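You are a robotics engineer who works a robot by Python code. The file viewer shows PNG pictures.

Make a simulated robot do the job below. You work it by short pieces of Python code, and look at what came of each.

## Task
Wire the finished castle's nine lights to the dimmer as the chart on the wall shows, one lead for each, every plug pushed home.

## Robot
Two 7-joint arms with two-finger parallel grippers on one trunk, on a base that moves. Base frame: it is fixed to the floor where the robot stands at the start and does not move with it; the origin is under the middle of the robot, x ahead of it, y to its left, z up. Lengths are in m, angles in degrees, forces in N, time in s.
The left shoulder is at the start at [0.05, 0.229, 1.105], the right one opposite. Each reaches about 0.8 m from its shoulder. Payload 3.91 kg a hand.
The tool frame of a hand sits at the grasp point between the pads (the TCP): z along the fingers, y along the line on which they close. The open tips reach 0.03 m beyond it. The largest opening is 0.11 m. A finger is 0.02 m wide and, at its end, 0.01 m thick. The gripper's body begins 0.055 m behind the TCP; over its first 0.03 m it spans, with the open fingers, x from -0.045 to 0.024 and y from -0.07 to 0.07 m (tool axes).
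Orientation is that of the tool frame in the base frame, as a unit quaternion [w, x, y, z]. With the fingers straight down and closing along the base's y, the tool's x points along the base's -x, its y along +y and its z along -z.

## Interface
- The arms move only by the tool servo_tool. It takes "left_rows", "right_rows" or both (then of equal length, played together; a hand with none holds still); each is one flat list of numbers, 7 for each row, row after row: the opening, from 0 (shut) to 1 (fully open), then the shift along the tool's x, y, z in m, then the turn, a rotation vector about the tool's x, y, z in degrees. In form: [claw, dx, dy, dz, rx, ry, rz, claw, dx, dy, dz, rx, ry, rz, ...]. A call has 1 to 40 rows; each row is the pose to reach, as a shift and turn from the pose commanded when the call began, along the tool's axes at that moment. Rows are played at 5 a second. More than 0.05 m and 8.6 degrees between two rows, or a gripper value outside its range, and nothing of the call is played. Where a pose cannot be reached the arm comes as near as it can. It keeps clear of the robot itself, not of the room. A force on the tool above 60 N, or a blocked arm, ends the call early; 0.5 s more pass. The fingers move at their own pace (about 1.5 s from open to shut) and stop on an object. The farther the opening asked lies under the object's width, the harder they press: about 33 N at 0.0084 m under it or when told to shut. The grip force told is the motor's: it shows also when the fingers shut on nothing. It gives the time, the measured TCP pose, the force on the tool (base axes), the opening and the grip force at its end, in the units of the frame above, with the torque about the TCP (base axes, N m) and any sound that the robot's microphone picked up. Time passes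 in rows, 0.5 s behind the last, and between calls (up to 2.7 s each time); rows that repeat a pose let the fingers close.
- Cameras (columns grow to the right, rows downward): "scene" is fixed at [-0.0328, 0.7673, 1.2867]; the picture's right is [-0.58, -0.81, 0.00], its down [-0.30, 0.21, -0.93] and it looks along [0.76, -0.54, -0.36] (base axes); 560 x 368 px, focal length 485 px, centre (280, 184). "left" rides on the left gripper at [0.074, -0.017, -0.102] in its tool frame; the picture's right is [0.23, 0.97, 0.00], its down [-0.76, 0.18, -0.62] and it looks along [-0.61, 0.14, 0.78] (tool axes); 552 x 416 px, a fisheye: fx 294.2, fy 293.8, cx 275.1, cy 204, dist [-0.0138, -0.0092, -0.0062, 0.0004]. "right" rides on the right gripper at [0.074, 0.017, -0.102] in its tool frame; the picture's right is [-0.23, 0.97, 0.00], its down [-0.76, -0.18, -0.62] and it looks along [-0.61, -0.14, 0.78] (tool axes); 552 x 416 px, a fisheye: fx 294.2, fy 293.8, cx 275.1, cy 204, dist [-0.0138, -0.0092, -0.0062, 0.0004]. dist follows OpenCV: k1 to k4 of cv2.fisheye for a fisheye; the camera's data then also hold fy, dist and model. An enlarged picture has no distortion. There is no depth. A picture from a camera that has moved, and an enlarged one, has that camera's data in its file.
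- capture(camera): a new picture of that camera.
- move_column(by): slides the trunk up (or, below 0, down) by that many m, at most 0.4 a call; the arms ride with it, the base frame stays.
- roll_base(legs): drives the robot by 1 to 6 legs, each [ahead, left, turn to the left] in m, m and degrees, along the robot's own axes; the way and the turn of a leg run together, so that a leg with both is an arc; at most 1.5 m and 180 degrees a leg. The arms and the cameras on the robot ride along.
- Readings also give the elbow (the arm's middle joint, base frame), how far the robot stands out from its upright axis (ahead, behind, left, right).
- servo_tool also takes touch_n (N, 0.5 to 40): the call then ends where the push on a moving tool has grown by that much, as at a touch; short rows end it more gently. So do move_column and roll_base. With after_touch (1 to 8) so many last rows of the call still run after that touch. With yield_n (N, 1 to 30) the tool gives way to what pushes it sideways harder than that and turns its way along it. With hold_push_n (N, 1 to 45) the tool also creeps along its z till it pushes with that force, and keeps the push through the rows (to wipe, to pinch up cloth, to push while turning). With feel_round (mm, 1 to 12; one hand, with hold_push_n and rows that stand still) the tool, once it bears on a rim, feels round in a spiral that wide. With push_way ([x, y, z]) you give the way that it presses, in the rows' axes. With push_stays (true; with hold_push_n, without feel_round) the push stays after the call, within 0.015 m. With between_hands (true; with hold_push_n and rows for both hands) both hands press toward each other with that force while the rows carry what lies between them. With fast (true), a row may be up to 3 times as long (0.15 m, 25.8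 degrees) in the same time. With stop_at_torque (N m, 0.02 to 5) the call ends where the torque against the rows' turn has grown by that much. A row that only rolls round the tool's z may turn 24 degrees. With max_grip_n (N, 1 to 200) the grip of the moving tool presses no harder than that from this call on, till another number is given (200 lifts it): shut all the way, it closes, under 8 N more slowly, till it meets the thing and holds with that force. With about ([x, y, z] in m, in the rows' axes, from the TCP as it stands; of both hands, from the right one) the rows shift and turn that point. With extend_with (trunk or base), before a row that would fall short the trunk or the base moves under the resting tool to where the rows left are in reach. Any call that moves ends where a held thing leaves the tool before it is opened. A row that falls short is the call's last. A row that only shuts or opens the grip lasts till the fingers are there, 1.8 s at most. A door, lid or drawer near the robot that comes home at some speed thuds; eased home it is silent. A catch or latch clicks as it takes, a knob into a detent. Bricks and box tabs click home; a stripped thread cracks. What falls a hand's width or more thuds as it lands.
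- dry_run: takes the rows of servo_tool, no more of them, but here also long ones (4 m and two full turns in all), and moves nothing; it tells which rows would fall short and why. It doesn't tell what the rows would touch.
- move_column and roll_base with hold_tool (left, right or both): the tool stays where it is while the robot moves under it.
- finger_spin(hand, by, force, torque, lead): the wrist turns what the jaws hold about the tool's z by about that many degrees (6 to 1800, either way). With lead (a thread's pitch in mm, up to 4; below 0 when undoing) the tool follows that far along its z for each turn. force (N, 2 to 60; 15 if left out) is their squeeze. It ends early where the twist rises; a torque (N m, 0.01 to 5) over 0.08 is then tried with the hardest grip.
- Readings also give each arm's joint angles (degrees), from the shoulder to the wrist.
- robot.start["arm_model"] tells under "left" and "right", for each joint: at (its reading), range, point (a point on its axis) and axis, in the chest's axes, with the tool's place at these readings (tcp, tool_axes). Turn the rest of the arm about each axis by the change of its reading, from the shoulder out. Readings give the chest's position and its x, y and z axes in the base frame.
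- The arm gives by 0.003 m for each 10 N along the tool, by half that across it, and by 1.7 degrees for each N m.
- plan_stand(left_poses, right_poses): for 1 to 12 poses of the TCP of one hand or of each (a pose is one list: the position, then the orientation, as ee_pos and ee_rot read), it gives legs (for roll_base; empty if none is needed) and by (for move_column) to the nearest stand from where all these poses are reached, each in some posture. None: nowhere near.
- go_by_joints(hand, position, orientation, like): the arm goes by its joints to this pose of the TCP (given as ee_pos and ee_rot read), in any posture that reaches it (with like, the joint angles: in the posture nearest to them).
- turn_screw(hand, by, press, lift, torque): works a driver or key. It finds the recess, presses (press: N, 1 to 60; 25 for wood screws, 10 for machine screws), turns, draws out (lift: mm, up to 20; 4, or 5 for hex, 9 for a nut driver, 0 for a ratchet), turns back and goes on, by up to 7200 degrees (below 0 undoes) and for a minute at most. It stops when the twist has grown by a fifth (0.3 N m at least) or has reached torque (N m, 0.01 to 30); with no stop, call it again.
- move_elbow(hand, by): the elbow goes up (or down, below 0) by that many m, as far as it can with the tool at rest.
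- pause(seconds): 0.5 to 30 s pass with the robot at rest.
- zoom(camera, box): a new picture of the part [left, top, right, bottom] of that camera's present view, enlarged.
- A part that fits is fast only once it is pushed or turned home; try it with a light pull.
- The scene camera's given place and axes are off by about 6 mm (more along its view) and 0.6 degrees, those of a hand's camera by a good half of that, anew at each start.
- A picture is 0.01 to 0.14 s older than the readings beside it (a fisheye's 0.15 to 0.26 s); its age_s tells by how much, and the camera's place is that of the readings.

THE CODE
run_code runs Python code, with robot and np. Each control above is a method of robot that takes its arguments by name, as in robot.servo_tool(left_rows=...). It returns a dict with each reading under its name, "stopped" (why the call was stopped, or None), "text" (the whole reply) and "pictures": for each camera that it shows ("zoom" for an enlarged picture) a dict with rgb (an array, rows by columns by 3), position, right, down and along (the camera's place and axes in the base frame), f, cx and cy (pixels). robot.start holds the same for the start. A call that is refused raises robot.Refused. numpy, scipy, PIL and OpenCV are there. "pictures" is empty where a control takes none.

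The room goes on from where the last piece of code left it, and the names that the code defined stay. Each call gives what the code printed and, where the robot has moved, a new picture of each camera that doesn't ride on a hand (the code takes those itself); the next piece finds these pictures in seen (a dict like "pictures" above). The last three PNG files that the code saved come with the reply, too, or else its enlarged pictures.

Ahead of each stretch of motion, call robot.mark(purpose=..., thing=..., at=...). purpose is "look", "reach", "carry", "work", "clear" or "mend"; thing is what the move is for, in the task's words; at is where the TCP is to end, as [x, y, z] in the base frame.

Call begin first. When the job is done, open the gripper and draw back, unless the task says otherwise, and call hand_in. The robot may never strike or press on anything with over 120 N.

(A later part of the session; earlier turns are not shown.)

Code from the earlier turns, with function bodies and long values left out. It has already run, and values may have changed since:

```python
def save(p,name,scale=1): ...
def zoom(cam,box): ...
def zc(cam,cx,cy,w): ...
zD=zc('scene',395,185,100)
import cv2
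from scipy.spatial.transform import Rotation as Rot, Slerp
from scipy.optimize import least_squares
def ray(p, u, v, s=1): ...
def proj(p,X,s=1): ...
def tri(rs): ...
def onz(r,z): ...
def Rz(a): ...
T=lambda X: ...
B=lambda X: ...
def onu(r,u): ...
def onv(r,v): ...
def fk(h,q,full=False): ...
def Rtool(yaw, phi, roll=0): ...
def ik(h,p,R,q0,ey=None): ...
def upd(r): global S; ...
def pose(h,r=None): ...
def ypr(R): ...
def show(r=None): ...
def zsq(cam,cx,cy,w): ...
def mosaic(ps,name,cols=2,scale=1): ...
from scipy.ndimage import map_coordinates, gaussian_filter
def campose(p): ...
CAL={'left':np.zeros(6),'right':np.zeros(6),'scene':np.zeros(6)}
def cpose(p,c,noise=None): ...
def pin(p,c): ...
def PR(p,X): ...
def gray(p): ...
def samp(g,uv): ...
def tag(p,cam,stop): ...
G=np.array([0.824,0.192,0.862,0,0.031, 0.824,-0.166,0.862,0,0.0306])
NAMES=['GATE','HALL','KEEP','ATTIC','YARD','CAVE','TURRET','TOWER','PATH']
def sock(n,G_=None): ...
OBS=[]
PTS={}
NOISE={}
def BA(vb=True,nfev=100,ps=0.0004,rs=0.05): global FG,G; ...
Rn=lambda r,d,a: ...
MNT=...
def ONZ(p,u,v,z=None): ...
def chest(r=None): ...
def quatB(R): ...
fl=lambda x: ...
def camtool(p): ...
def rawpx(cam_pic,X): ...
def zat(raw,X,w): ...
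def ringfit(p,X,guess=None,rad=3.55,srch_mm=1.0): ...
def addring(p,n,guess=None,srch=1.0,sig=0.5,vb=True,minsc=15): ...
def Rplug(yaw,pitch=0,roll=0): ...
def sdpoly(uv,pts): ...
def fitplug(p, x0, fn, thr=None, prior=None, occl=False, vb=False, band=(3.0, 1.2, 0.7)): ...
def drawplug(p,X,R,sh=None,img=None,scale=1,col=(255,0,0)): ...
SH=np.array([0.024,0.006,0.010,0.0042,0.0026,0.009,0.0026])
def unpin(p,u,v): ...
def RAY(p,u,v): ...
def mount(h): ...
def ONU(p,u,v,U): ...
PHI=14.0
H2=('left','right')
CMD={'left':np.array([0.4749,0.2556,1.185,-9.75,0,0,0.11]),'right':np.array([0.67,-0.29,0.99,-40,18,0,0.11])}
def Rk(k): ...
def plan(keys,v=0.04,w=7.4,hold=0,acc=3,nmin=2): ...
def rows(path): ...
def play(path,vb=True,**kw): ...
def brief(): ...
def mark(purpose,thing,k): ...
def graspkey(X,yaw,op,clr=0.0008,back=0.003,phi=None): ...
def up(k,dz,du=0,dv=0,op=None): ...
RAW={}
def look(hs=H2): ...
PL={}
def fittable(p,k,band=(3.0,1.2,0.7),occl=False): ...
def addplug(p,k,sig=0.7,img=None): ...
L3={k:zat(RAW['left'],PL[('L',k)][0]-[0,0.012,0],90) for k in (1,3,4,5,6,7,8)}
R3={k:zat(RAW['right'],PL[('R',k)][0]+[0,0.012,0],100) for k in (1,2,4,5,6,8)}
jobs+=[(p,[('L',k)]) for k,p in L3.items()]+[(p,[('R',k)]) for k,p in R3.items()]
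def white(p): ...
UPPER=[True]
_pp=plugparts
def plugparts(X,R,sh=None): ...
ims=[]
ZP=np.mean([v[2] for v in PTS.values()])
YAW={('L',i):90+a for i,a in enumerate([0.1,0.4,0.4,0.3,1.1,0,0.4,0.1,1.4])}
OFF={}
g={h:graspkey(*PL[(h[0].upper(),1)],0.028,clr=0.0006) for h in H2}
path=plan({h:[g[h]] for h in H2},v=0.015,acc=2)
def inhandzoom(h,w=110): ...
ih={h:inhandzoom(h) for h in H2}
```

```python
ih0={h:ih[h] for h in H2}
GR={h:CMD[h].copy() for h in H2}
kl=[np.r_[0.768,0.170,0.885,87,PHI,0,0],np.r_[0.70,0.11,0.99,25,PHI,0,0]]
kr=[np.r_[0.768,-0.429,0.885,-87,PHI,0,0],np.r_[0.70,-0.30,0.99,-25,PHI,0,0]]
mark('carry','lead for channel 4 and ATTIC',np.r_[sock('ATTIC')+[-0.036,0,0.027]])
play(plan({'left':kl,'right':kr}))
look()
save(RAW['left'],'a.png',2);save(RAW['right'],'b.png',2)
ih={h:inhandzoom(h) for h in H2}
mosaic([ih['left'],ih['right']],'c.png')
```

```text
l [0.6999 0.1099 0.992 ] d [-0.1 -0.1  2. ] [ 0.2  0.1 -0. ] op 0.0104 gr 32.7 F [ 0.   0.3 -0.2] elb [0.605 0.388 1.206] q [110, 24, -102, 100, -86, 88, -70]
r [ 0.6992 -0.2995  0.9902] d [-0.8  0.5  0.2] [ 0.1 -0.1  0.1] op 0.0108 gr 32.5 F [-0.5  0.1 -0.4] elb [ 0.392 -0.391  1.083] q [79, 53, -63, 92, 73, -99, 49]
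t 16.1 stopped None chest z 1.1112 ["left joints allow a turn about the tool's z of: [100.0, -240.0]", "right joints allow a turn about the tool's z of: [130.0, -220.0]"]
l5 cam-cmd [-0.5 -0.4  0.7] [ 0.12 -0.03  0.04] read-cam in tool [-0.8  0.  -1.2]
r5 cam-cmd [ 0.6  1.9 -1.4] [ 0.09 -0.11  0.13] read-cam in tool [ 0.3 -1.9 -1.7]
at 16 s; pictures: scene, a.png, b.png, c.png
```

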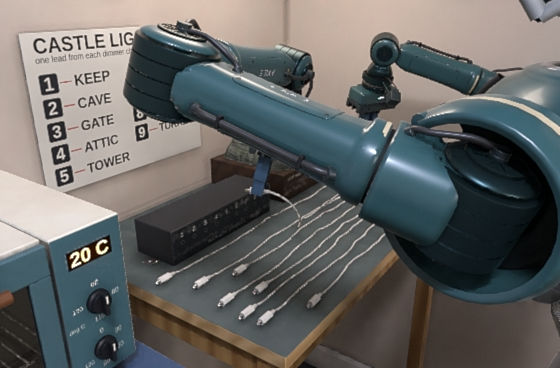

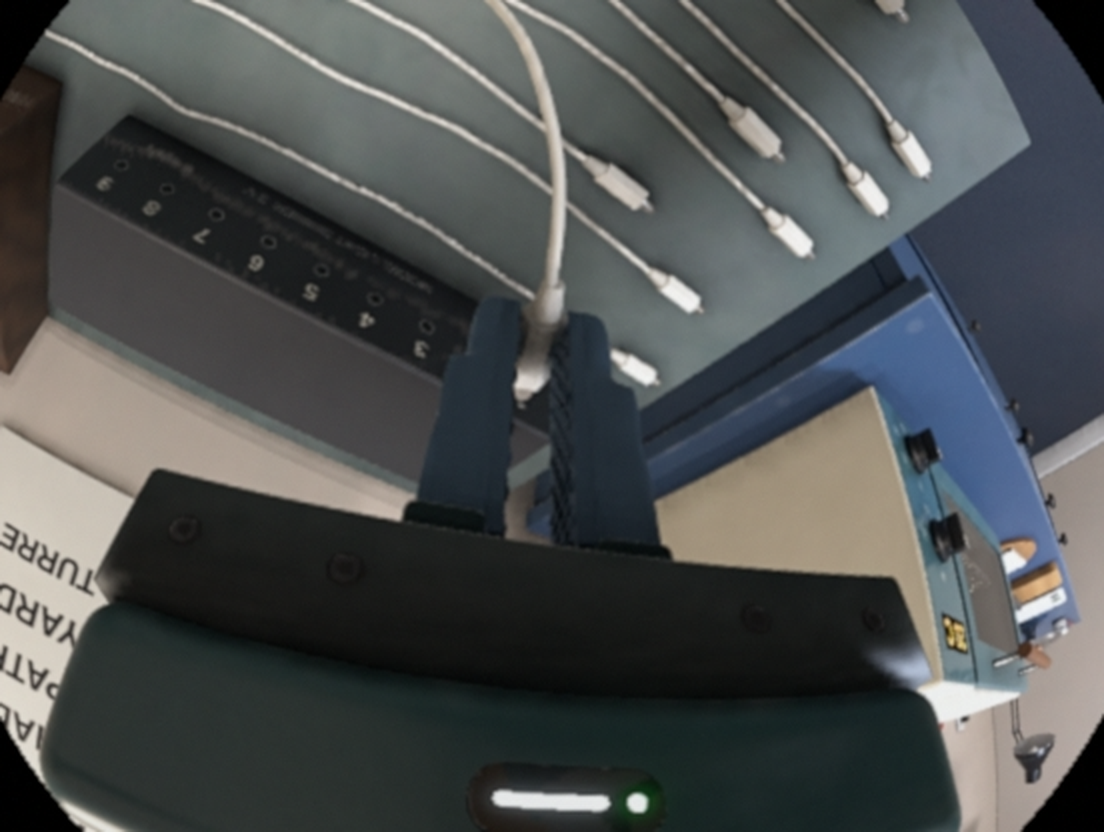

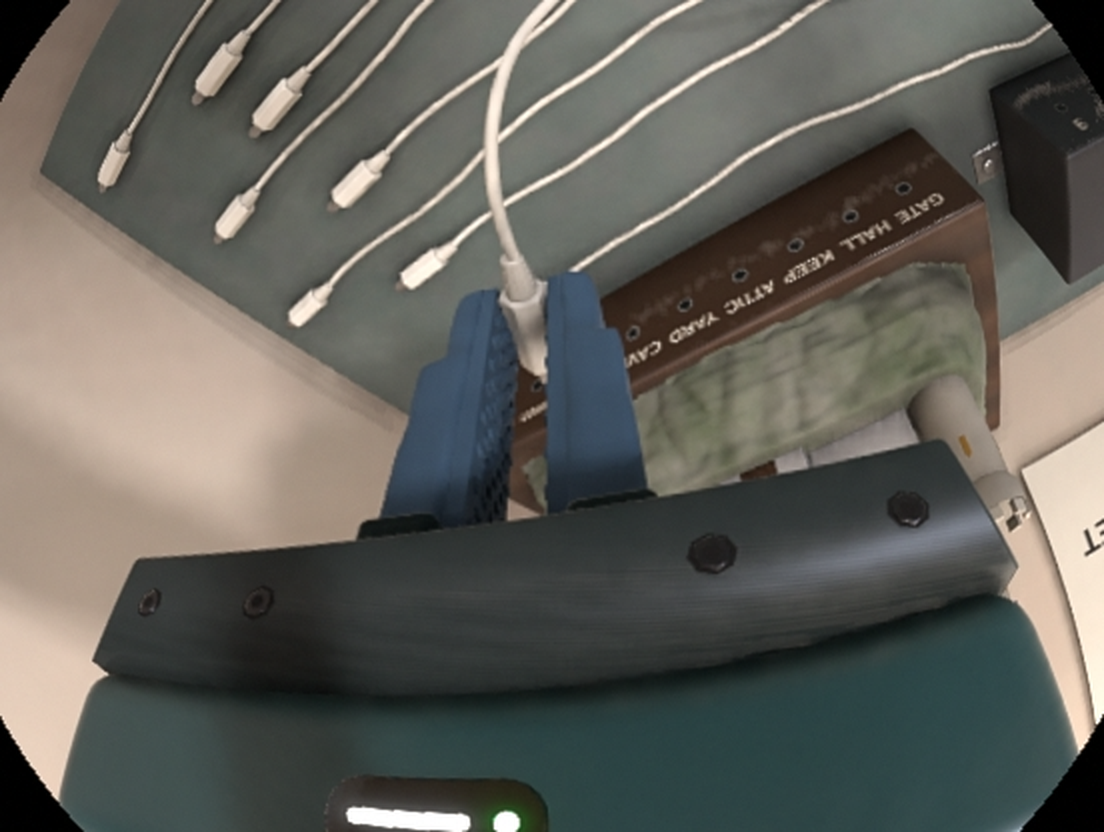

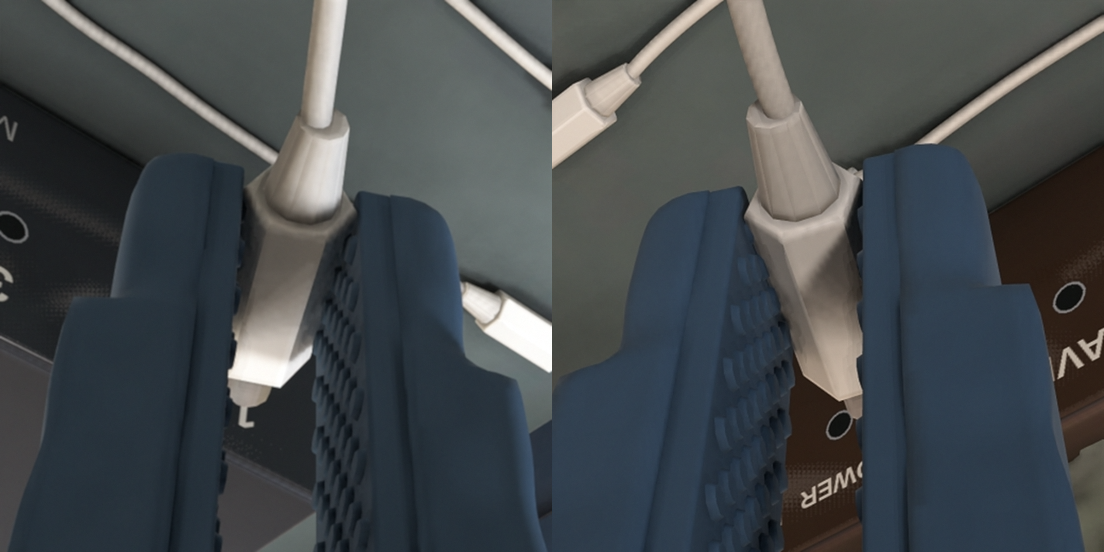

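```python
def ringsfrom(h,ns,w=70,srch=4,vb=True):
    ps=[]
    for n in ns:
        p=zat(RAW[h],sock(n),w);addring(p,n,srch=srch,sig=1.2,vb=vb);ps.append(p)
    return ps
ringsfrom('left',[3,4,6,7,9]);ringsfrom('right',['GATE','KEEP','YARD','CAVE',9])
for h,ks in (('left',[2,4,6]),('right',[2,3,4,6,8])):
    for i in ks:
        k=(h[0].upper(),i);p=zat(RAW[h],PTS[('S',)+k],70);print(k,addplug(p,k,1.5))
BA(ps=0.0008,rs=0.12)
def cpose(p,c,noise=None):
    if 'pose' in p: return p['pose']
    o,R=campose(p)
    return o+R@c[:3],R@Rot.from_rotvec(c[3:]).as_matrix()
def intool(p):
    q={k:v for k,v in p.items()};q['pose']=mount(p['cam']);return q
def plug_in_tool(x,phi=None):
    f=np.radians(PHI if phi is None else phi);a=np.array([-np.cos(f),0,np.sin(f)]);u=np.array([-np.sin(f),0,-np.cos(f)]);l=np.cross(u,a)
    Bm=np.stack([a,l,u],1); R=Bm@Rplug(np.radians(x[4]),np.radians(x[3]),np.radians(x[5]))
    c=np.array([0,0,0.03])+a*x[0]*1e-3+u*(0.0022+x[1]*1e-3)+l*x[2]*1e-3   # point of the axis at the pads' middle
    return c+R[:,0]*0.0127,R
def edgemodel(p,X,R):
    # visible model edges: (3D points, 3D tangent)
    o=p['pose'][0];side=np.sign((o-X)@R[:,1]);E=[]
    hv=lambda k,a:X+R@np.array([a,SH[1]*np.cos(k*np.pi/3),SH[1]*np.sin(k*np.pi/3)])
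    def seg(A,Bq,n,t0=.12,t1=.88,w=1):
        for t in np.linspace(t0,t1,n):E.append((A+(Bq-A)*t,Bq-A,w))
    far,ft,nt=(3,2,1) if side>0 else (0,1,2)
    seg(hv(ft,0),hv(nt,0),10,.1,.7,1.3);seg(hv(far,0),hv(ft,0),7,.35,.9,1.3)
    # sleeve sides
    c1=X-R[:,0]*SH[0];c2=c1-R[:,0]*SH[2];n=np.cross(R[:,0],c2-o);n/=np.linalg.norm(n)
    for s in(1,-1):seg(c1+s*n*SH[3]*.98,c2+s*n*SH[4]*.98,10,.45,.95)
    # sleeve end, lower arcs beside the cable
    m=np.cross(n,R[:,0]);m*=np.sign(m@(c2-o))
    for s in(1,-1):
        for t in np.radians([45,55,65]):E.append((c2+SH[4]*(s*n*np.sin(t)+m*np.cos(t)),s*n*np.cos(t)-m*np.sin(t),1))
    fl_,nl=(4,5) if side>0 else (5,4)
    seg(hv(far,-SH[0]),hv(fl_,-SH[0]),4,.15,.5,.7);seg(hv(3-far,-SH[0]),hv(nl,-SH[0]),4,.3,.8,.7)
    seg(hv(ft,-SH[0]),hv(nt,-SH[0]),5,.15,.85,.3)
    return E
def fitinhand(p,x0=None,sig=(3,0.4,0.4,3,0.8,15),rng=(1.6,0.9,0.5,0.35)):
    q=intool(p);x0=np.zeros(6) if x0 is None else np.array(x0,float);x=x0.copy()
    g=gaussian_filter(white(p),1.0);pm=p['f']/0.15*1e-3
    for r_ in rng:
        X,R=plug_in_tool(x);E=edgemodel(q,X,R);A=np.array([e[0] for e in E]);uv=PR(q,A)
        tg=PR(q,A+1e-4*np.array([e[1]/np.linalg.norm(e[1]) for e in E]))-uv;tg/=np.linalg.norm(tg,axis=1)[:,None];nr=np.stack([tg[:,1],-tg[:,0]],1)
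        ss=np.arange(-r_*pm,r_*pm,0.25);pr=np.stack([samp(g,uv+nr*s) for s in ss],1);gr=np.abs(np.gradient(pr,axis=1))*4
        j=(gr*np.exp(-0.5*(ss/(r_*pm))**2)).argmax(1);tg_=uv+nr*ss[j][:,None];w=np.array([e[2] for e in E])*np.clip(gr[np.arange(len(j)),j]/8,0,1)
        def res(x):
            X,R=plug_in_tool(x);d=((PR(q,np.array([e[0] for e in edgemodel(q,X,R)]))-tg_)*nr).sum(1)/(0.2*pm)
            d=np.sign(d)*np.sqrt(2*np.log1p(d**2/2+1e-12))*w
            return np.r_[d,(x-x0)/np.array(sig)]
        s=least_squares(res,x);x=s.x
    X,R=plug_in_tool(x);UPPER[0]=False;img=drawplug(q,X,R);UPPER[0]=True
    for t in tg_:cv2.circle(img,tuple(np.round(t).astype(int).tolist()),1,(0,255,0),-1)
    return x,X+R[:,0]*SH[5],img
ims=[]
for D in (ih0,ih):
    for h in H2:
        x,tip,img=fitinhand(D[h]);print(h,x.round(2),(tip*1e3).round(2));ims.append(cv2.resize(img[60:460,100:450],None,fx=1.8,fy=1.8))
mosaic(ims,'a.png')
```

```text
left l5 3 [280.2 271. ] off [ -8.2 -15.1] 3.61 91.9
left l5 4 [285.8 274.1] off [ -8.9 -17.1] 3.62 88.1
left l5 6 [297.5 283. ] off [-10.8 -18.7] 3.62 83.4
left l5 7 [306.  288.8] off [-11.2 -18.6] 3.64 69.5
left l5 9 [329.4 305.7] off [-12.  -16.8] 3.66 50.4
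right r5 GATE [233.7 312.3] off [4. 1.] 3.15 9.9
right r5 KEEP [284.6 273.2] off [ 36.8 -25.4] 3.66 108.7
right r5 YARD [297.6 266. ] off [ 35.6 -22.6] 3.64 113.3
right r5 CAVE [301.4 264.1] off [ 33.4 -19.9] 3.63 104.0
right r5 9 [305.4 436.2] off [-1.4 -6.9] 3.15 5.0
('L', 2) ([-0.7, -1.8, -1.0], 0.2)
('L', 4) ([-0.8, -1.2, -0.7], 0.2)
('L', 6) ([-0.8, -0.7, -0.9], 0.18)
('R', 2) ([0.7, 5.3, 0.6], 0.21)
('R', 3) ([1.7, 5.5, 1.0], 0.23)
('R', 4) ([0.6, 4.3, 0.8], 0.21)
('R', 6) ([0.7, 3.5, 0.8], 0.2)
('R', 8) ([1.9, 3.6, 1.0], 0.23)
cost 52.30566138177861 389 4
left [ 3.66 -4.03 -1.71] [ 0.11 -0.22  0.08] sd [0.3  0.49 0.66] [0.09 0.09 0.07]
right [4.11 0.33 6.34] [0.18 0.19 0.05] sd [0.26 0.47 0.65] [0.09 0.08 0.07]
scene [-2.14  8.02  2.15] [ 0.25 -0.06 -0.18] sd [1.09 1.09 1.2 ] [0.05 0.06 0.06]
G [ 0.8259  0.1852  0.8589 -0.0017  0.031   0.8253 -0.1752  0.8587 -0.0021  0.031 ] sd mm [0.6  0.47 0.86 1.36 0.04 0.52 0.45 0.86 1.31 0.05]
FG [0.0097 0.0007 0.0296]
[('s', None, 'sock', 0.2), ('s', None, 'sock', 0.2), ('r', 'r0', 'sock', 0.3), ('l', 'l1', 'sock', 0.3), ('r', 'r1', 'sock', 0.1), ('r', 'r1', 'sock', 0.1), ('l', 'l1', 'fing', 0.5), ('l', 'l1', 'fing', 0.5), ('r', 'r1', 'fing', 0.7), ('r', 'r1', 'fing', 0.3), ('r', 'r2', 'sock', 0.2), ('r', 'r2', 'sock', 0.3), ('l', 'l1', 'pt', 0.3), ('r', 'r1', 'pt', 0.3), ('l', 'l0', 'pt', 0.2), ('r', 'r0', 'pt', 0.2), ('s', None, 'pt', 0.2), ('s', None, 'pt', 0.1), ('s', None, 'pt', 0.2), ('s', None, 'pt', 0.1), ('r', 'r1', 'pt', 0.1), ('r', 'r2', 'pt', 0.3), ('r', 'r2', 'pt', 0.2), ('l', 'l3', 'pt', 0.1), ('l', 'l3', 'pt', 0.1), ('l', 'l3', 'pt', 0.3), ('l', 'l3', 'pt', 0.1), ('l', 'l3', 'pt', 0.2), ('l', 'l3', 'pt', 0.2), ('l', 'l3', 'pt', 0.1), ('r', 'r3', 'pt', 0.3), ('r', 'r3', 'pt', 0.1), ('r', 'r3', 'pt', 0.1), ('r',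 'r3', 'pt', 0.1), ('r', 'r3', 'pt', 0.3), ('r', 'r3', 'pt', 0.1), ('l', 'l3', 'sock', 0.1), ('r', 'r3', 'sock', 0.0), ('r', 'r3', 'sock', 0.2), ('l', 'l5', 'sock', 0.2), ('l', 'l5', 'sock', 0.3), ('l', 'l5', 'sock', 0.2), ('l', 'l5', 'sock', 0.3), ('l', 'l5', 'sock', 0.5), ('r', 'r5', 'sock', 0.7), ('r', 'r5', 'sock', 0.1), ('r', 'r5', 'sock', 0.0), ('l', 'l5', 'pt', 0.4), ('l', 'l5', 'pt', 0.1), ('l', 'l5', 'pt', 0.2), ('r', 'r5', 'pt', 0.3), ('r', 'r5', 'pt', 0.4), ('r', 'r5', 'pt', 0.4), ('r', 'r5', 'pt', 0.7), ('r', 'r5', 'pt', 0.3)]
{'l0': [0.01, -0.21, -0.39, -0.06, 0.13, -0.12], 'l1': [-0.41, -0.4, 0.21, 0.01, -0.04, -0.08], 'l3': [0.43, 0.01, -1.27, -0.04, -0.05, -0.1], 'l5': [1.05, 0.95, -0.12, -0.01, -0.1, 0.3], 'r0': [0.35, -0.06, -0.22, -0.07, -0.02, 0.08], 'r1': [-1.18, -0.56, 1.1, -0.02, 0.08, -0.03], 'r2': [0.51, 1.67, 0.76, 0.23, -0.08, 0.28], 'r3': [-0.86, 0.88, 0.18, 0.02, 0.11, 0.03], 'r5': [0.06, -2.32, -0.06, -0.15, -0.06, -0.47]}
left [ 0.89 -0.09 -0.   -0.11  0.47  1.57] [-22.42   0.18  33.45]
right [ 0.95  0.02 -0.15  0.55 -0.2  -9.01] [-22.57  -0.22  33.13]
left [ 0.81 -0.05 -0.02 -0.19  0.37  0.93] [-22.34   0.12  33.43]
right [ 1.   -0.02 -0.17  0.4  -0.43 -8.94] [-22.59  -0.33  33.22]
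at 16 s; pictures: a.png
```

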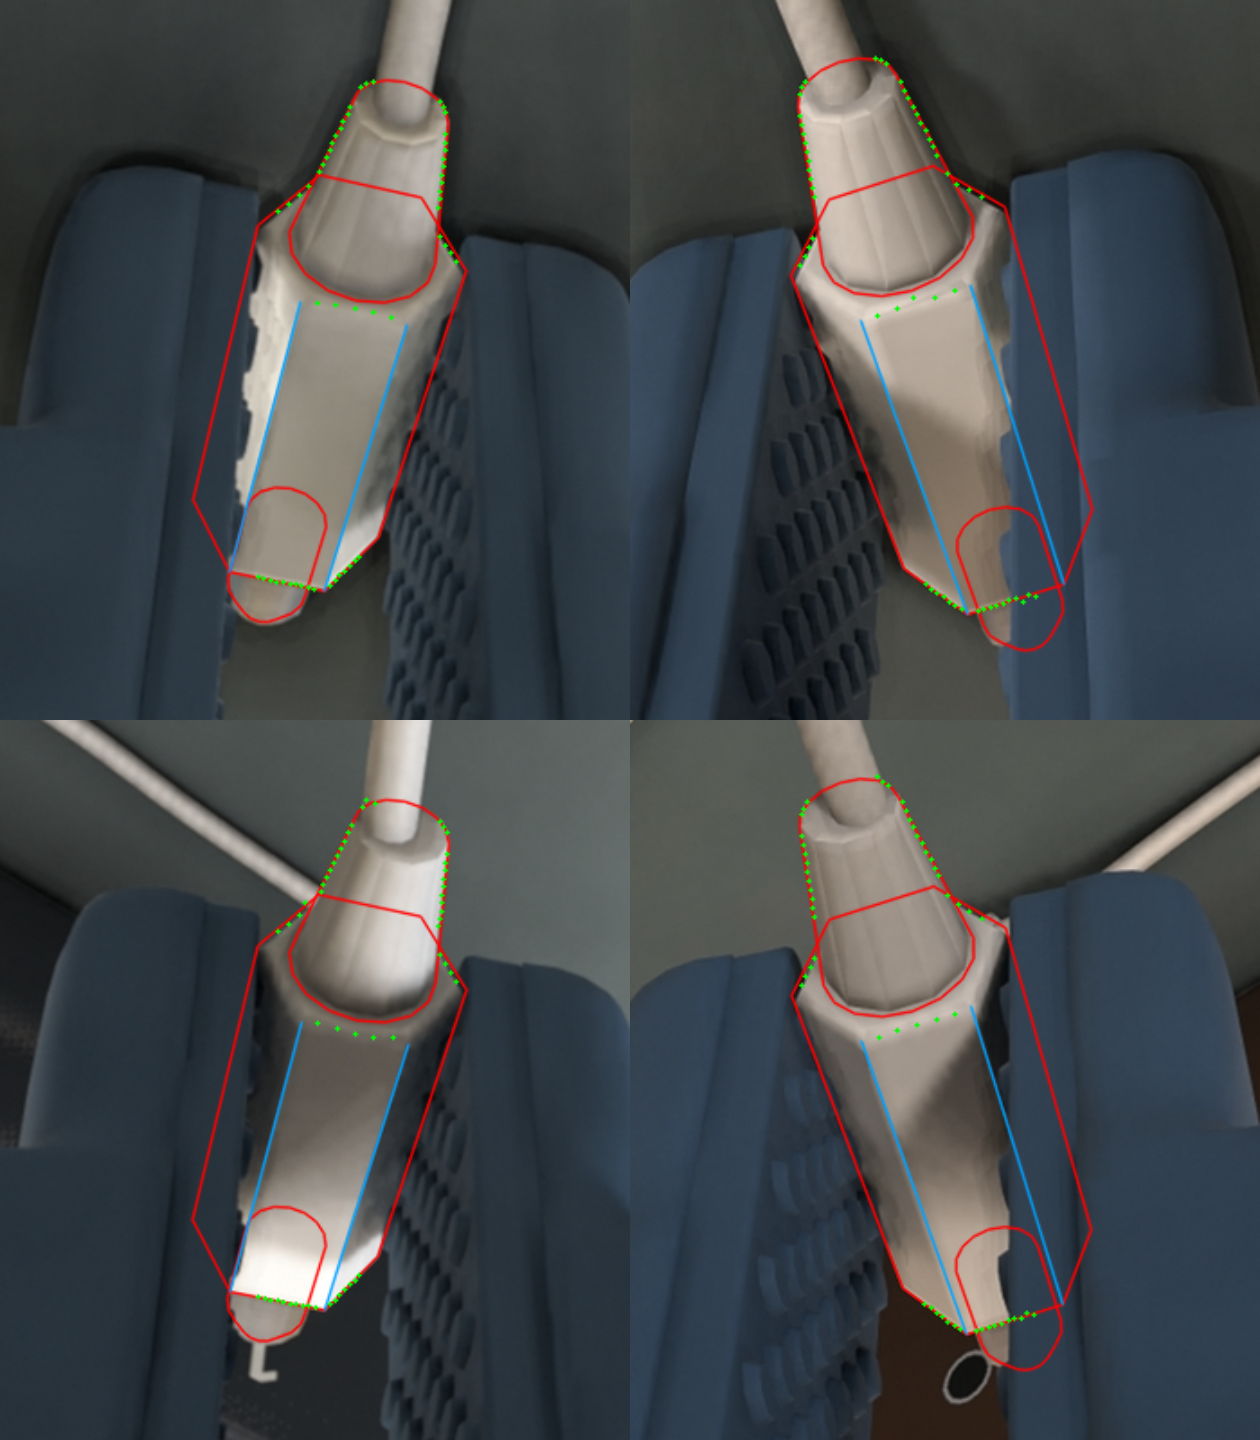

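```python
IH={};TIP={}
for h in H2: IH[h],TIP[h],_=fitinhand(ih[h])
OFF={'left':np.array([0.5,0.3,0])*1e-3,'right':np.array([0.3,-0.8,-1.2])*1e-3}
def inskey(h,n,gap):
    phi=PHI+IH[h][3]*0  # plug pitch is small
    R=Rtool(0,phi);return np.r_[sock(n)-[gap,0,0]-R@TIP[h]-OFF[h],0,phi,0,0]
TG={'left':4,'right':'ATTIC'}
pre={h:inskey(h,TG[h],0.007) for h in H2};print(pre)
keys={}
for h in H2:
    m=up(pre[h],0.03,du=-0.03);m[3]=CMD[h][3]*0.15;keys[h]=[m,pre[h]]
mark('carry','lead for channel 4 and ATTIC',pre['right'])
play(plan(keys,v=0.03))
look()
save(RAW['left'],'a.png',2);save(RAW['right'],'b.png',2)
ih={h:inhandzoom(h) for h in H2}
mosaic([ih['left'],ih['right']],'c.png')
```

```text
{'left': array([ 0.7885,  0.0917,  0.886 ,  0.    , 14.    ,  0.    ,  0.    ]), 'right': array([ 0.7879, -0.2671,  0.8867,  0.    , 14.    ,  0.    ,  0.    ])}
l [0.7882 0.0915 0.8884] d [-0.2 -0.1  2.4] [-0.1 -0.1 -0.3] op 0.0103 gr 32.8 F [-0.3  0.6 -0.3] elb [0.624 0.359 1.135] q [96, 20, -106, 81, -96, 72, -107]
r [ 0.788  -0.2675  0.8864] d [ 0.2 -0.3 -0.3] [-0.3  0.1 -0.2] op 0.0108 gr 33.2 F [-0.3 -0.9  0.6] elb [ 0.45  -0.34   1.044] q [73, 38, -68, 70, 69, -83, 18]
t 18.1 stopped None chest z 1.1112 ["left joints allow a turn about the tool's z of: [60.0, -280.0]", "right joints allow a turn about the tool's z of: [160.0, -190.0]"]
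l6 cam-cmd [ 0.1 -0.1  2.1] [-0.08  0.04 -0.15] read-cam in tool [ 0.3 -0.  -0.4]
r6 cam-cmd [-0.1 -0.7 -1. ] [-0.23  0.1  -0.35] read-cam in tool [-0.5  0.4 -0.6]
at 18 s; pictures: scene, a.png, b.png, c.png
```

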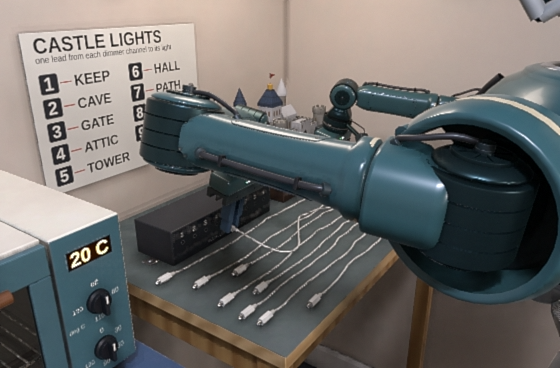

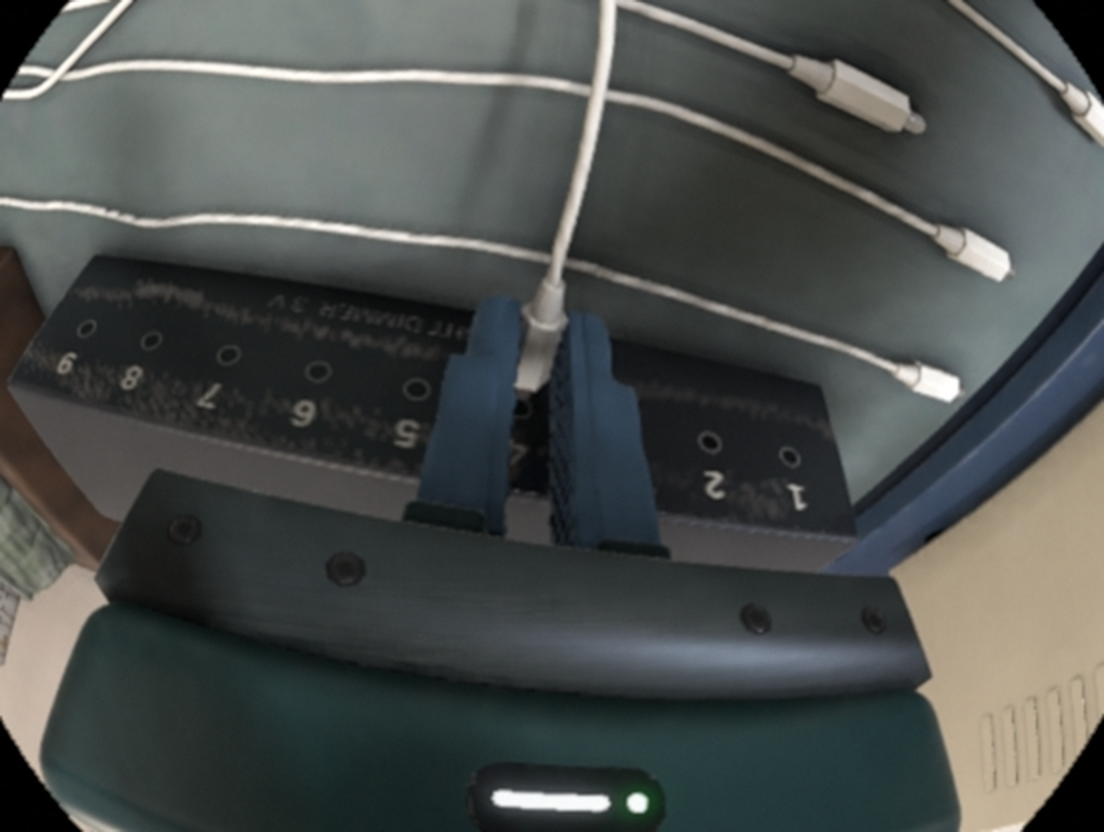

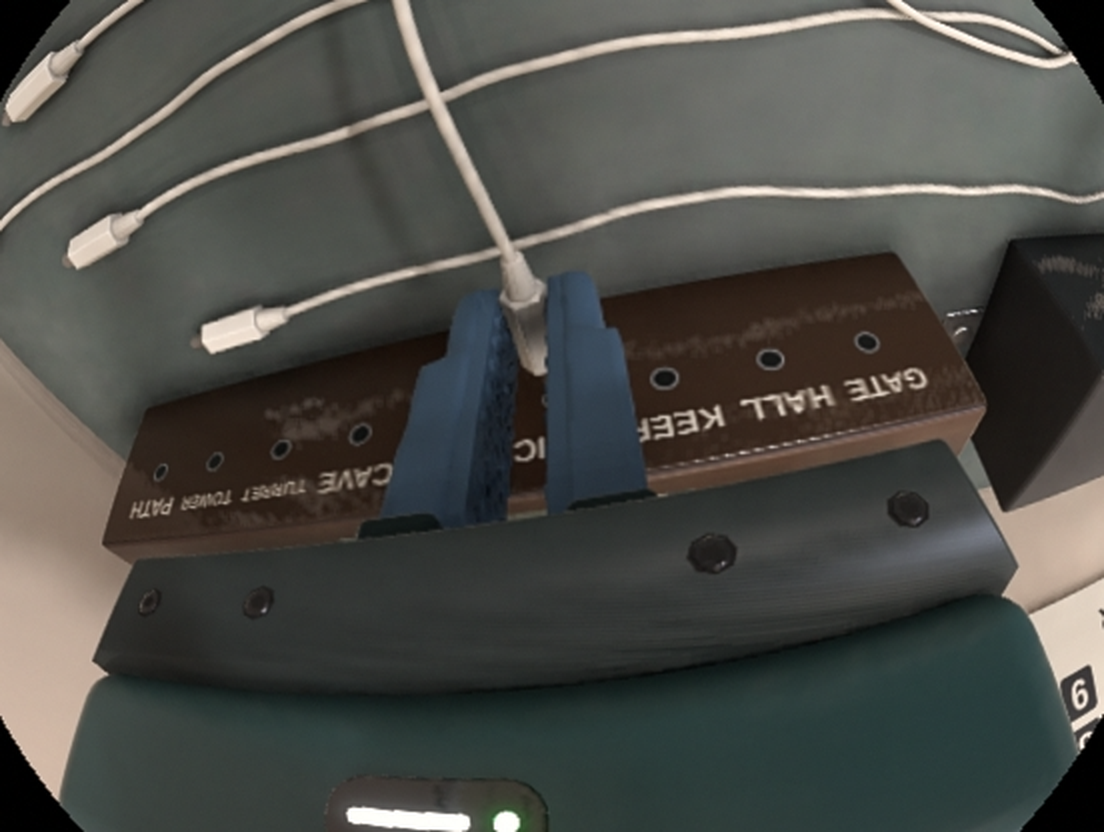

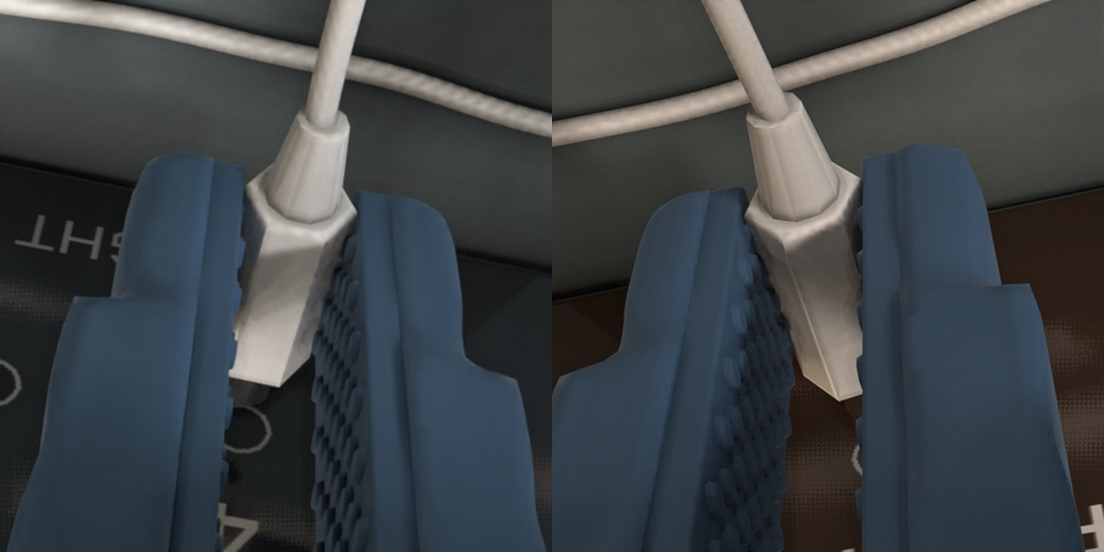

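```python
FILLED=set()
def rowof(n): return NAMES if isinstance(n,str) else list(range(1,10))
def visible_rings(h,n):
    row=rowof(n);i=row.index(n);bad=(-1,0) if h=='left' else (0,1)
    return [m for j,m in enumerate(row) if (j-i) not in bad and abs(j-i)<=5 and m not in FILLED]
def solvepose(h,obs,ps=0.002,rs=0.2):
    p0,R0=camtool(RAW[h]);pr,Rr=pose(h)
    p0=(p0+pr)/2;R0=Rot.from_matrix([R0,Rr,Rk(CMD[h])]).mean().as_matrix();m,Rm_=mount(h)
    def get(x): return p0+x[:3]*1e-3,Rot.from_rotvec(np.radians(x[3:])).as_matrix()@R0
    def res(x):
        p,R=get(x);o=p+R@m;Rc=R@Rm_
        return np.r_[np.concatenate([(pin(q,(X-o)@Rc)[0]-uv)/sg for q,X,uv,sg in obs]),x[:3]*1e-3/ps,x[3:]/rs]
    s=least_squares(res,np.zeros(6),loss='soft_l1');return get(s.x)+(np.abs(s.fun[:-6]).max(),)
def align(h,n,addba=False,vb=True):
    obs=[]
    for m in visible_rings(h,n):
        uv=PR(RAW[h],sock(m))[0]
        if not(25<uv[0]<527): continue
        p=zat(RAW[h],sock(m),70);c,r,s,c0=ringfit(p,sock(m),srch_mm=4)
        if s>20 and abs(r-3.6)<0.25:
            obs.append((p,sock(m),c,1.0))
            if addba: OBS.append((p,'sock',m,c,1.2))
        else: print('ring',m,'skipped',round(r,2),round(s,1))
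    p,R,e=solvepose(h,obs)
    IH[h],TIP[h],img=fitinhand(ih[h],IH[h]*np.array([1,0,0,1,0,1]))
    tip=p+R@TIP[h];d=tip-sock(n);ax=R@plug_in_tool(IH[h])[1][:,0]
    OFF[h]=p-CMD[h][:3]
    q=intool(ih[h]);th=np.linspace(0,2*np.pi,40);ringp=(sock(n)+np.stack([0*th,.0036*np.cos(th),.0036*np.sin(th)],1)-p)@R
    cv2.polylines(img,[(PR(q,ringp)*16).astype(np.int32)],True,(255,255,0),1,cv2.LINE_AA,4)
    if vb: print(h,n,'rings',len(obs),'maxres',round(e,1),'tip-socket mm',(d*1e3).round(2),'axis yaw/pitch',np.degrees([ax[1],ax[2]]).round(1),'inhand',IH[h].round(1),'OFF',(OFF[h]*1e3).round(1))
    return d,ax,img
AL={h:align(h,TG[h],True) for h in H2}
mosaic([AL[h][2] for h in H2],'a.png')
BA(vb=False,ps=0.001,rs=0.18);print(G,CAL)
AL={h:align(h,TG[h]) for h in H2}
save(zc('scene',225,228,94),'b.png',2)
```

```text
left 4 rings 7 maxres 0.2 tip-socket mm [-7.71 -0.67  0.9 ] axis yaw/pitch [ 0.1 -0.3] inhand [ 0.7 -0.1 -0.  -0.3  0.3  3. ] OFF [-0.1 -0.2  1. ]
right ATTIC rings 7 maxres 0.4 tip-socket mm [-7.55  0.29 -0.37] axis yaw/pitch [-0.6  0.6] inhand [ 1.   0.  -0.1  0.5 -0.4 -9.1] OFF [-0.2 -0.3 -1.7]
[ 0.8259  0.1851  0.8593 -0.0015  0.031   0.8253 -0.1753  0.8591 -0.0022  0.031 ] {'left': array([ 0.0036, -0.004 , -0.0019,  0.0016, -0.0035,  0.0019]), 'right': array([0.0041, 0.0003, 0.0063, 0.0028, 0.0036, 0.0009]), 'scene': array([-0.0019,  0.0079,  0.0021,  0.0045, -0.0012, -0.0029])}
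left 4 rings 7 maxres 0.5 tip-socket mm [-7.59 -0.68  0.82] axis yaw/pitch [ 0.1 -0.2] inhand [ 0.7 -0.1 -0.  -0.2  0.3  3.1] OFF [ 0.  -0.3  1.2]
right ATTIC rings 7 maxres 0.2 tip-socket mm [-7.49  0.28 -0.43] axis yaw/pitch [-0.6  0.6] inhand [ 1.   0.  -0.1  0.5 -0.4 -9.1] OFF [-0.2 -0.4 -1.4]
at 18 s; pictures: a.png, b.png
```

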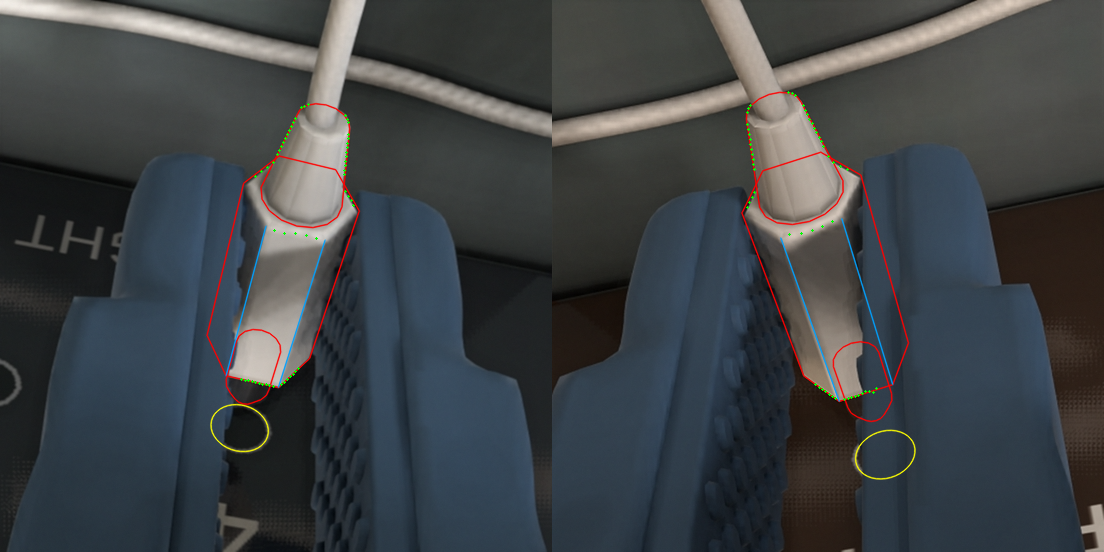

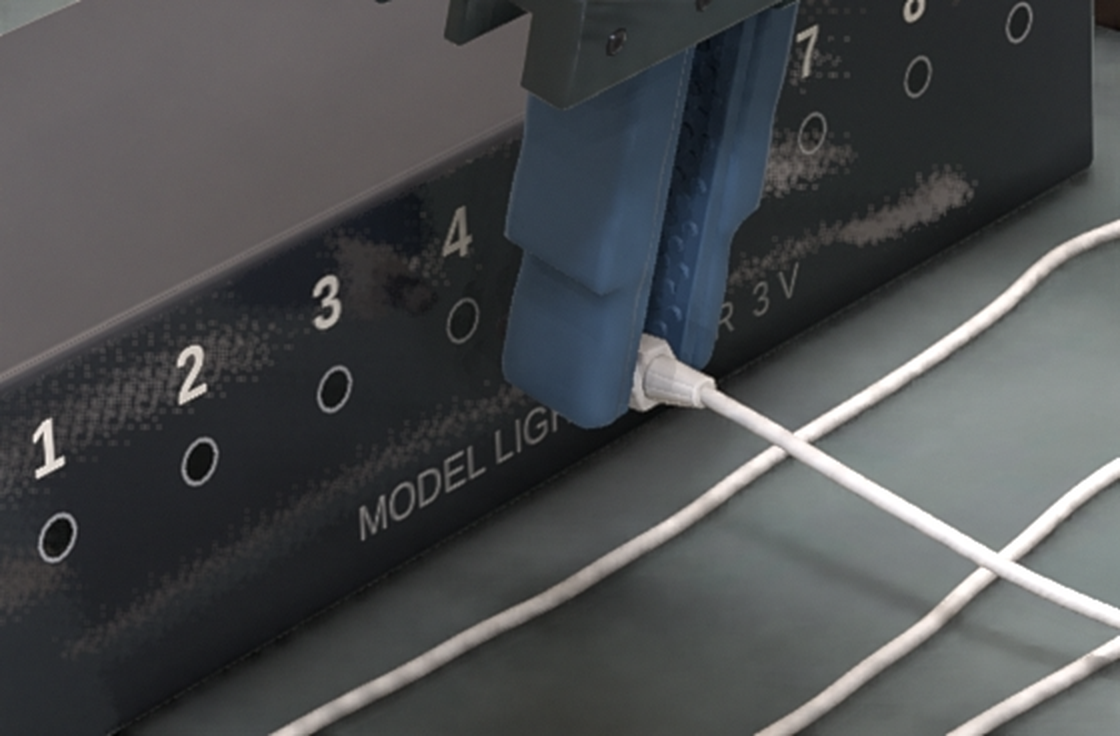

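```python
def pushpath(hs,over=0.0005):
    path={}
    for h in hs:
        d=AL[h][0];k=CMD[h].copy();k[1]-=d[1];k[2]-=d[2];tot=-d[0]+SH[5]+over
        us=[-d[0]-0.004,-d[0]-0.001,-d[0]+0.002,-d[0]+0.005,-d[0]+0.0075,tot,tot,tot]
        path[h]=np.array([up(k,0,du=u) for u in us])
    return path
pp=pushpath(H2)
mark('work','plugs into channel 4 and ATTIC',pp['right'][-1])
r=play(pp,touch_n=15);print(r['text'])
look()
ih={h:inhandzoom(h) for h in H2}
AL2={h:align(h,TG[h]) for h in H2}
mosaic([AL2[h][2] for h in H2],'a.png');save(zc('scene',205,228,94),'b.png',2)
```

```text
l [0.8019 0.0909 0.8875] d [-3.7 -1.4  2.4] [ 0.1 -0.4  0. ] op 0.0103 gr 33.2 F [-9.7  3.7  3.1] elb [0.623 0.351 1.131] q [95, 18, -106, 76, -95, 73, -110]
r [ 0.801  -0.267   0.8866] d [-3.8  0.4 -0.5] [ 0.1 -0.7 -0.3] op 0.0108 gr 32.7 F [-9.  -0.1 -1.4] elb [ 0.466 -0.328  1.049] q [74, 34, -68, 63, 69, -83, 15]
t 19.8 stopped None chest z 1.1126 ["left joints allow a turn about the tool's z of: [60.0, -280.0]", "right joints allow a turn about the tool's z of: [160.0, -190.0]"]
clock: 19.8
left_ee_pos: [0.7224, 0.3597, 0.8875]
left_ee_rot: [0.117, -0.173, 0.978, 0.021]
left_ft_force: [-10.4, 0.2, 3.1]
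left_mean force: [-10.31, -0.12, 2.85]
left_torque: [0.05, 0.18, 0.11]
left_opening: 0.0103
left_finger_force: 33.2
left_joint angles: [95.1, 18.2, -105.6, 76.5, -94.7, 72.6, -110.2]
left_elbow: [0.4652, 0.5428, 1.1313]
right_ee_pos: [0.844, 0.0231, 0.8866]
right_ee_rot: [0.114, -0.174, 0.978, 0.018]
right_ft_force: [-8.4, -3.2, -1.4]
right_mean force: [-7.82, -3.37, -1.88]
right_torque: [-0.1, 0.24, -0.03]
right_opening: 0.0108
right_finger_force: 32.7
right_joint angles: [74.4, 34.5, -67.6, 62.8, 68.8, -83.0, 15.1]
right_elbow: [0.5505, -0.1489, 1.0487]
left joints allow a turn about the tool's z of: [60.0, -280.0]
right joints allow a turn about the tool's z of: [160.0, -190.0]
trunk travel left (down, up): [-0.33, 0.173]
robot x, y, heading: [0.1775, 0.1822, 10.5]
stands out: [0.662, 0.295, 0.377, 0.459]
chest position: [0.1752, 0.179, 1.1126]
chest axes: [[0.9838, 0.179, 0.0018], [-0.179, 0.9838, 0.0001], [-0.0018, -0.0004, 1.0]]
l7 cam-cmd [-3.7  0.4  3.1] [ 0.06 -0.54  0.09] read-cam in tool [ 0.2 -1.8  0.7]
r7 cam-cmd [-2.8 -0.6 -1.6] [ 0.14 -0.78 -0.28] read-cam in tool [ 0.8  1.  -1.3]
left 4 rings 7 maxres 0.3 tip-socket mm [5.32 0.03 0.05] axis yaw/pitch [ 0.3 -0.4] inhand [ 0.6 -0.  -0.1 -0.1  0.2  3.6] OFF [-3.9 -0.4  1.3]
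right ATTIC rings 7 maxres 0.3 tip-socket mm [ 5.55 -0.12 -0.47] axis yaw/pitch [-0.2 -0.8] inhand [ 0.9  0.  -0.1 -0.3 -0.3 -9.5] OFF [-3.8 -0.7 -1.2]
at 20 s; pictures: scene, a.png, b.png
```

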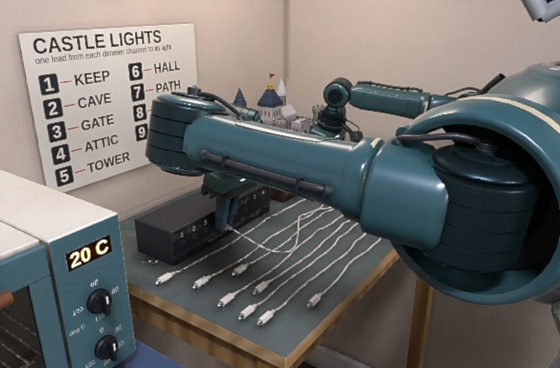

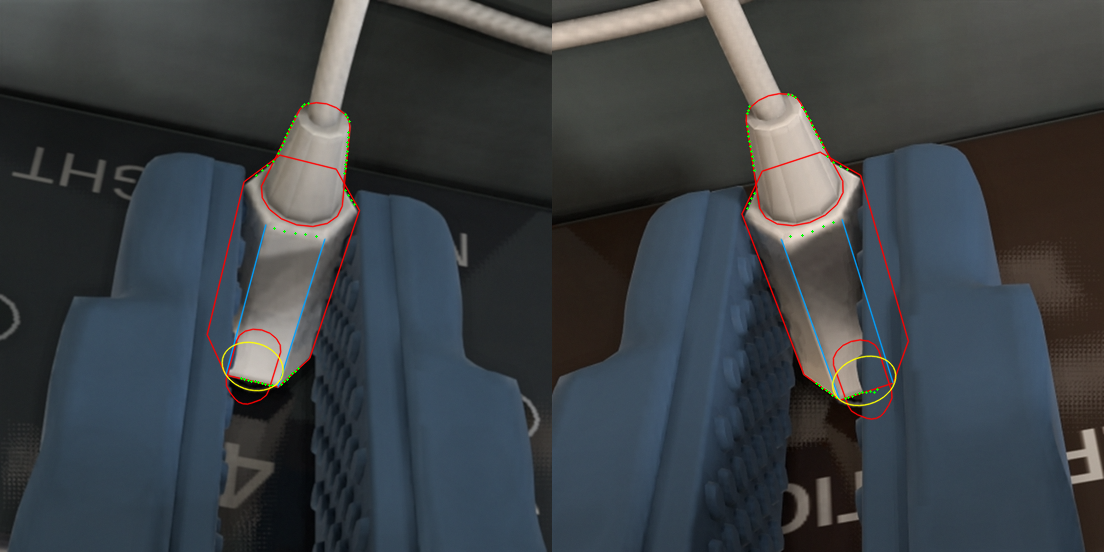

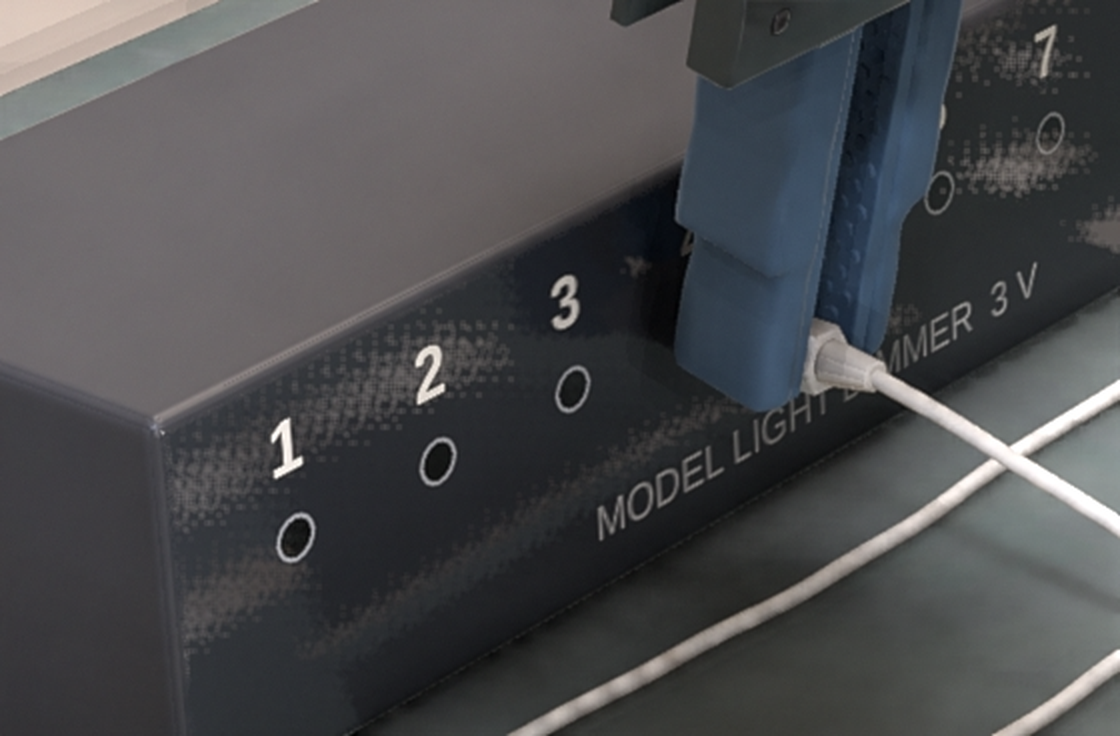

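```python
pp={h:np.array([up(CMD[h],0,du=u) for u in (0.002,0.004,0.004,0.004)]) for h in H2}
r=play(pp,touch_n=25);print([T(r[h+'_mean force']) for h in H2])
look()
ih={h:inhandzoom(h) for h in H2}
AL2={h:align(h,TG[h]) for h in H2}
mosaic([AL2[h][2] for h in H2],'a.png')
```

```text
l [0.8061 0.0928 0.8865] d [-3.5  0.5  1.4] [ 0.1 -0.6  0.1] op 0.0103 gr 32.8 F [-8.2  2.2  2.5] elb [0.624 0.352 1.133] q [95, 18, -106, 75, -95, 72, -111]
r [ 0.804  -0.2662  0.8872] d [-4.8  1.2  0.1] [ 0.2 -0.6 -0.2] op 0.0108 gr 33.5 F [-8.4  0.3 -2.2] elb [ 0.47  -0.323  1.048] q [75, 34, -68, 61, 69, -83, 14]
t 20.8 stopped None chest z 1.1126 ["left joints allow a turn about the tool's z of: [60.0, -280.0]", "right joints allow a turn about the tool's z of: [160.0, -180.0]", 'heard: snap, snap']
[array([-8.7017,  2.816 ,  2.94  ]), array([-8.311 ,  0.7902, -1.57  ])]
l8 cam-cmd [-3.2 -0.7  2.6] [ 0.08 -0.43 -0.06] read-cam in tool [0.6 1.2 1.2]
r8 cam-cmd [-2.9 -0.7 -1.5] [ 0.32 -0.76 -0.28] read-cam in tool [ 1.5  1.8 -2. ]
left 4 rings 7 maxres 0.4 tip-socket mm [ 9.23  0.01 -0.06] axis yaw/pitch [ 0.2 -0.6] inhand [ 0.4 -0.1 -0.1 -0.3  0.2  4.9] OFF [-3.7 -0.3  1.3]
right ATTIC rings 7 maxres 0.3 tip-socket mm [ 9.8  -0.13 -0.57] axis yaw/pitch [-0.  -0.9] inhand [ 0.9  0.  -0.1 -0.4 -0.3 -9.9] OFF [-3.5 -0.8 -1.3]
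at 21 s; pictures: scene, a.png
```

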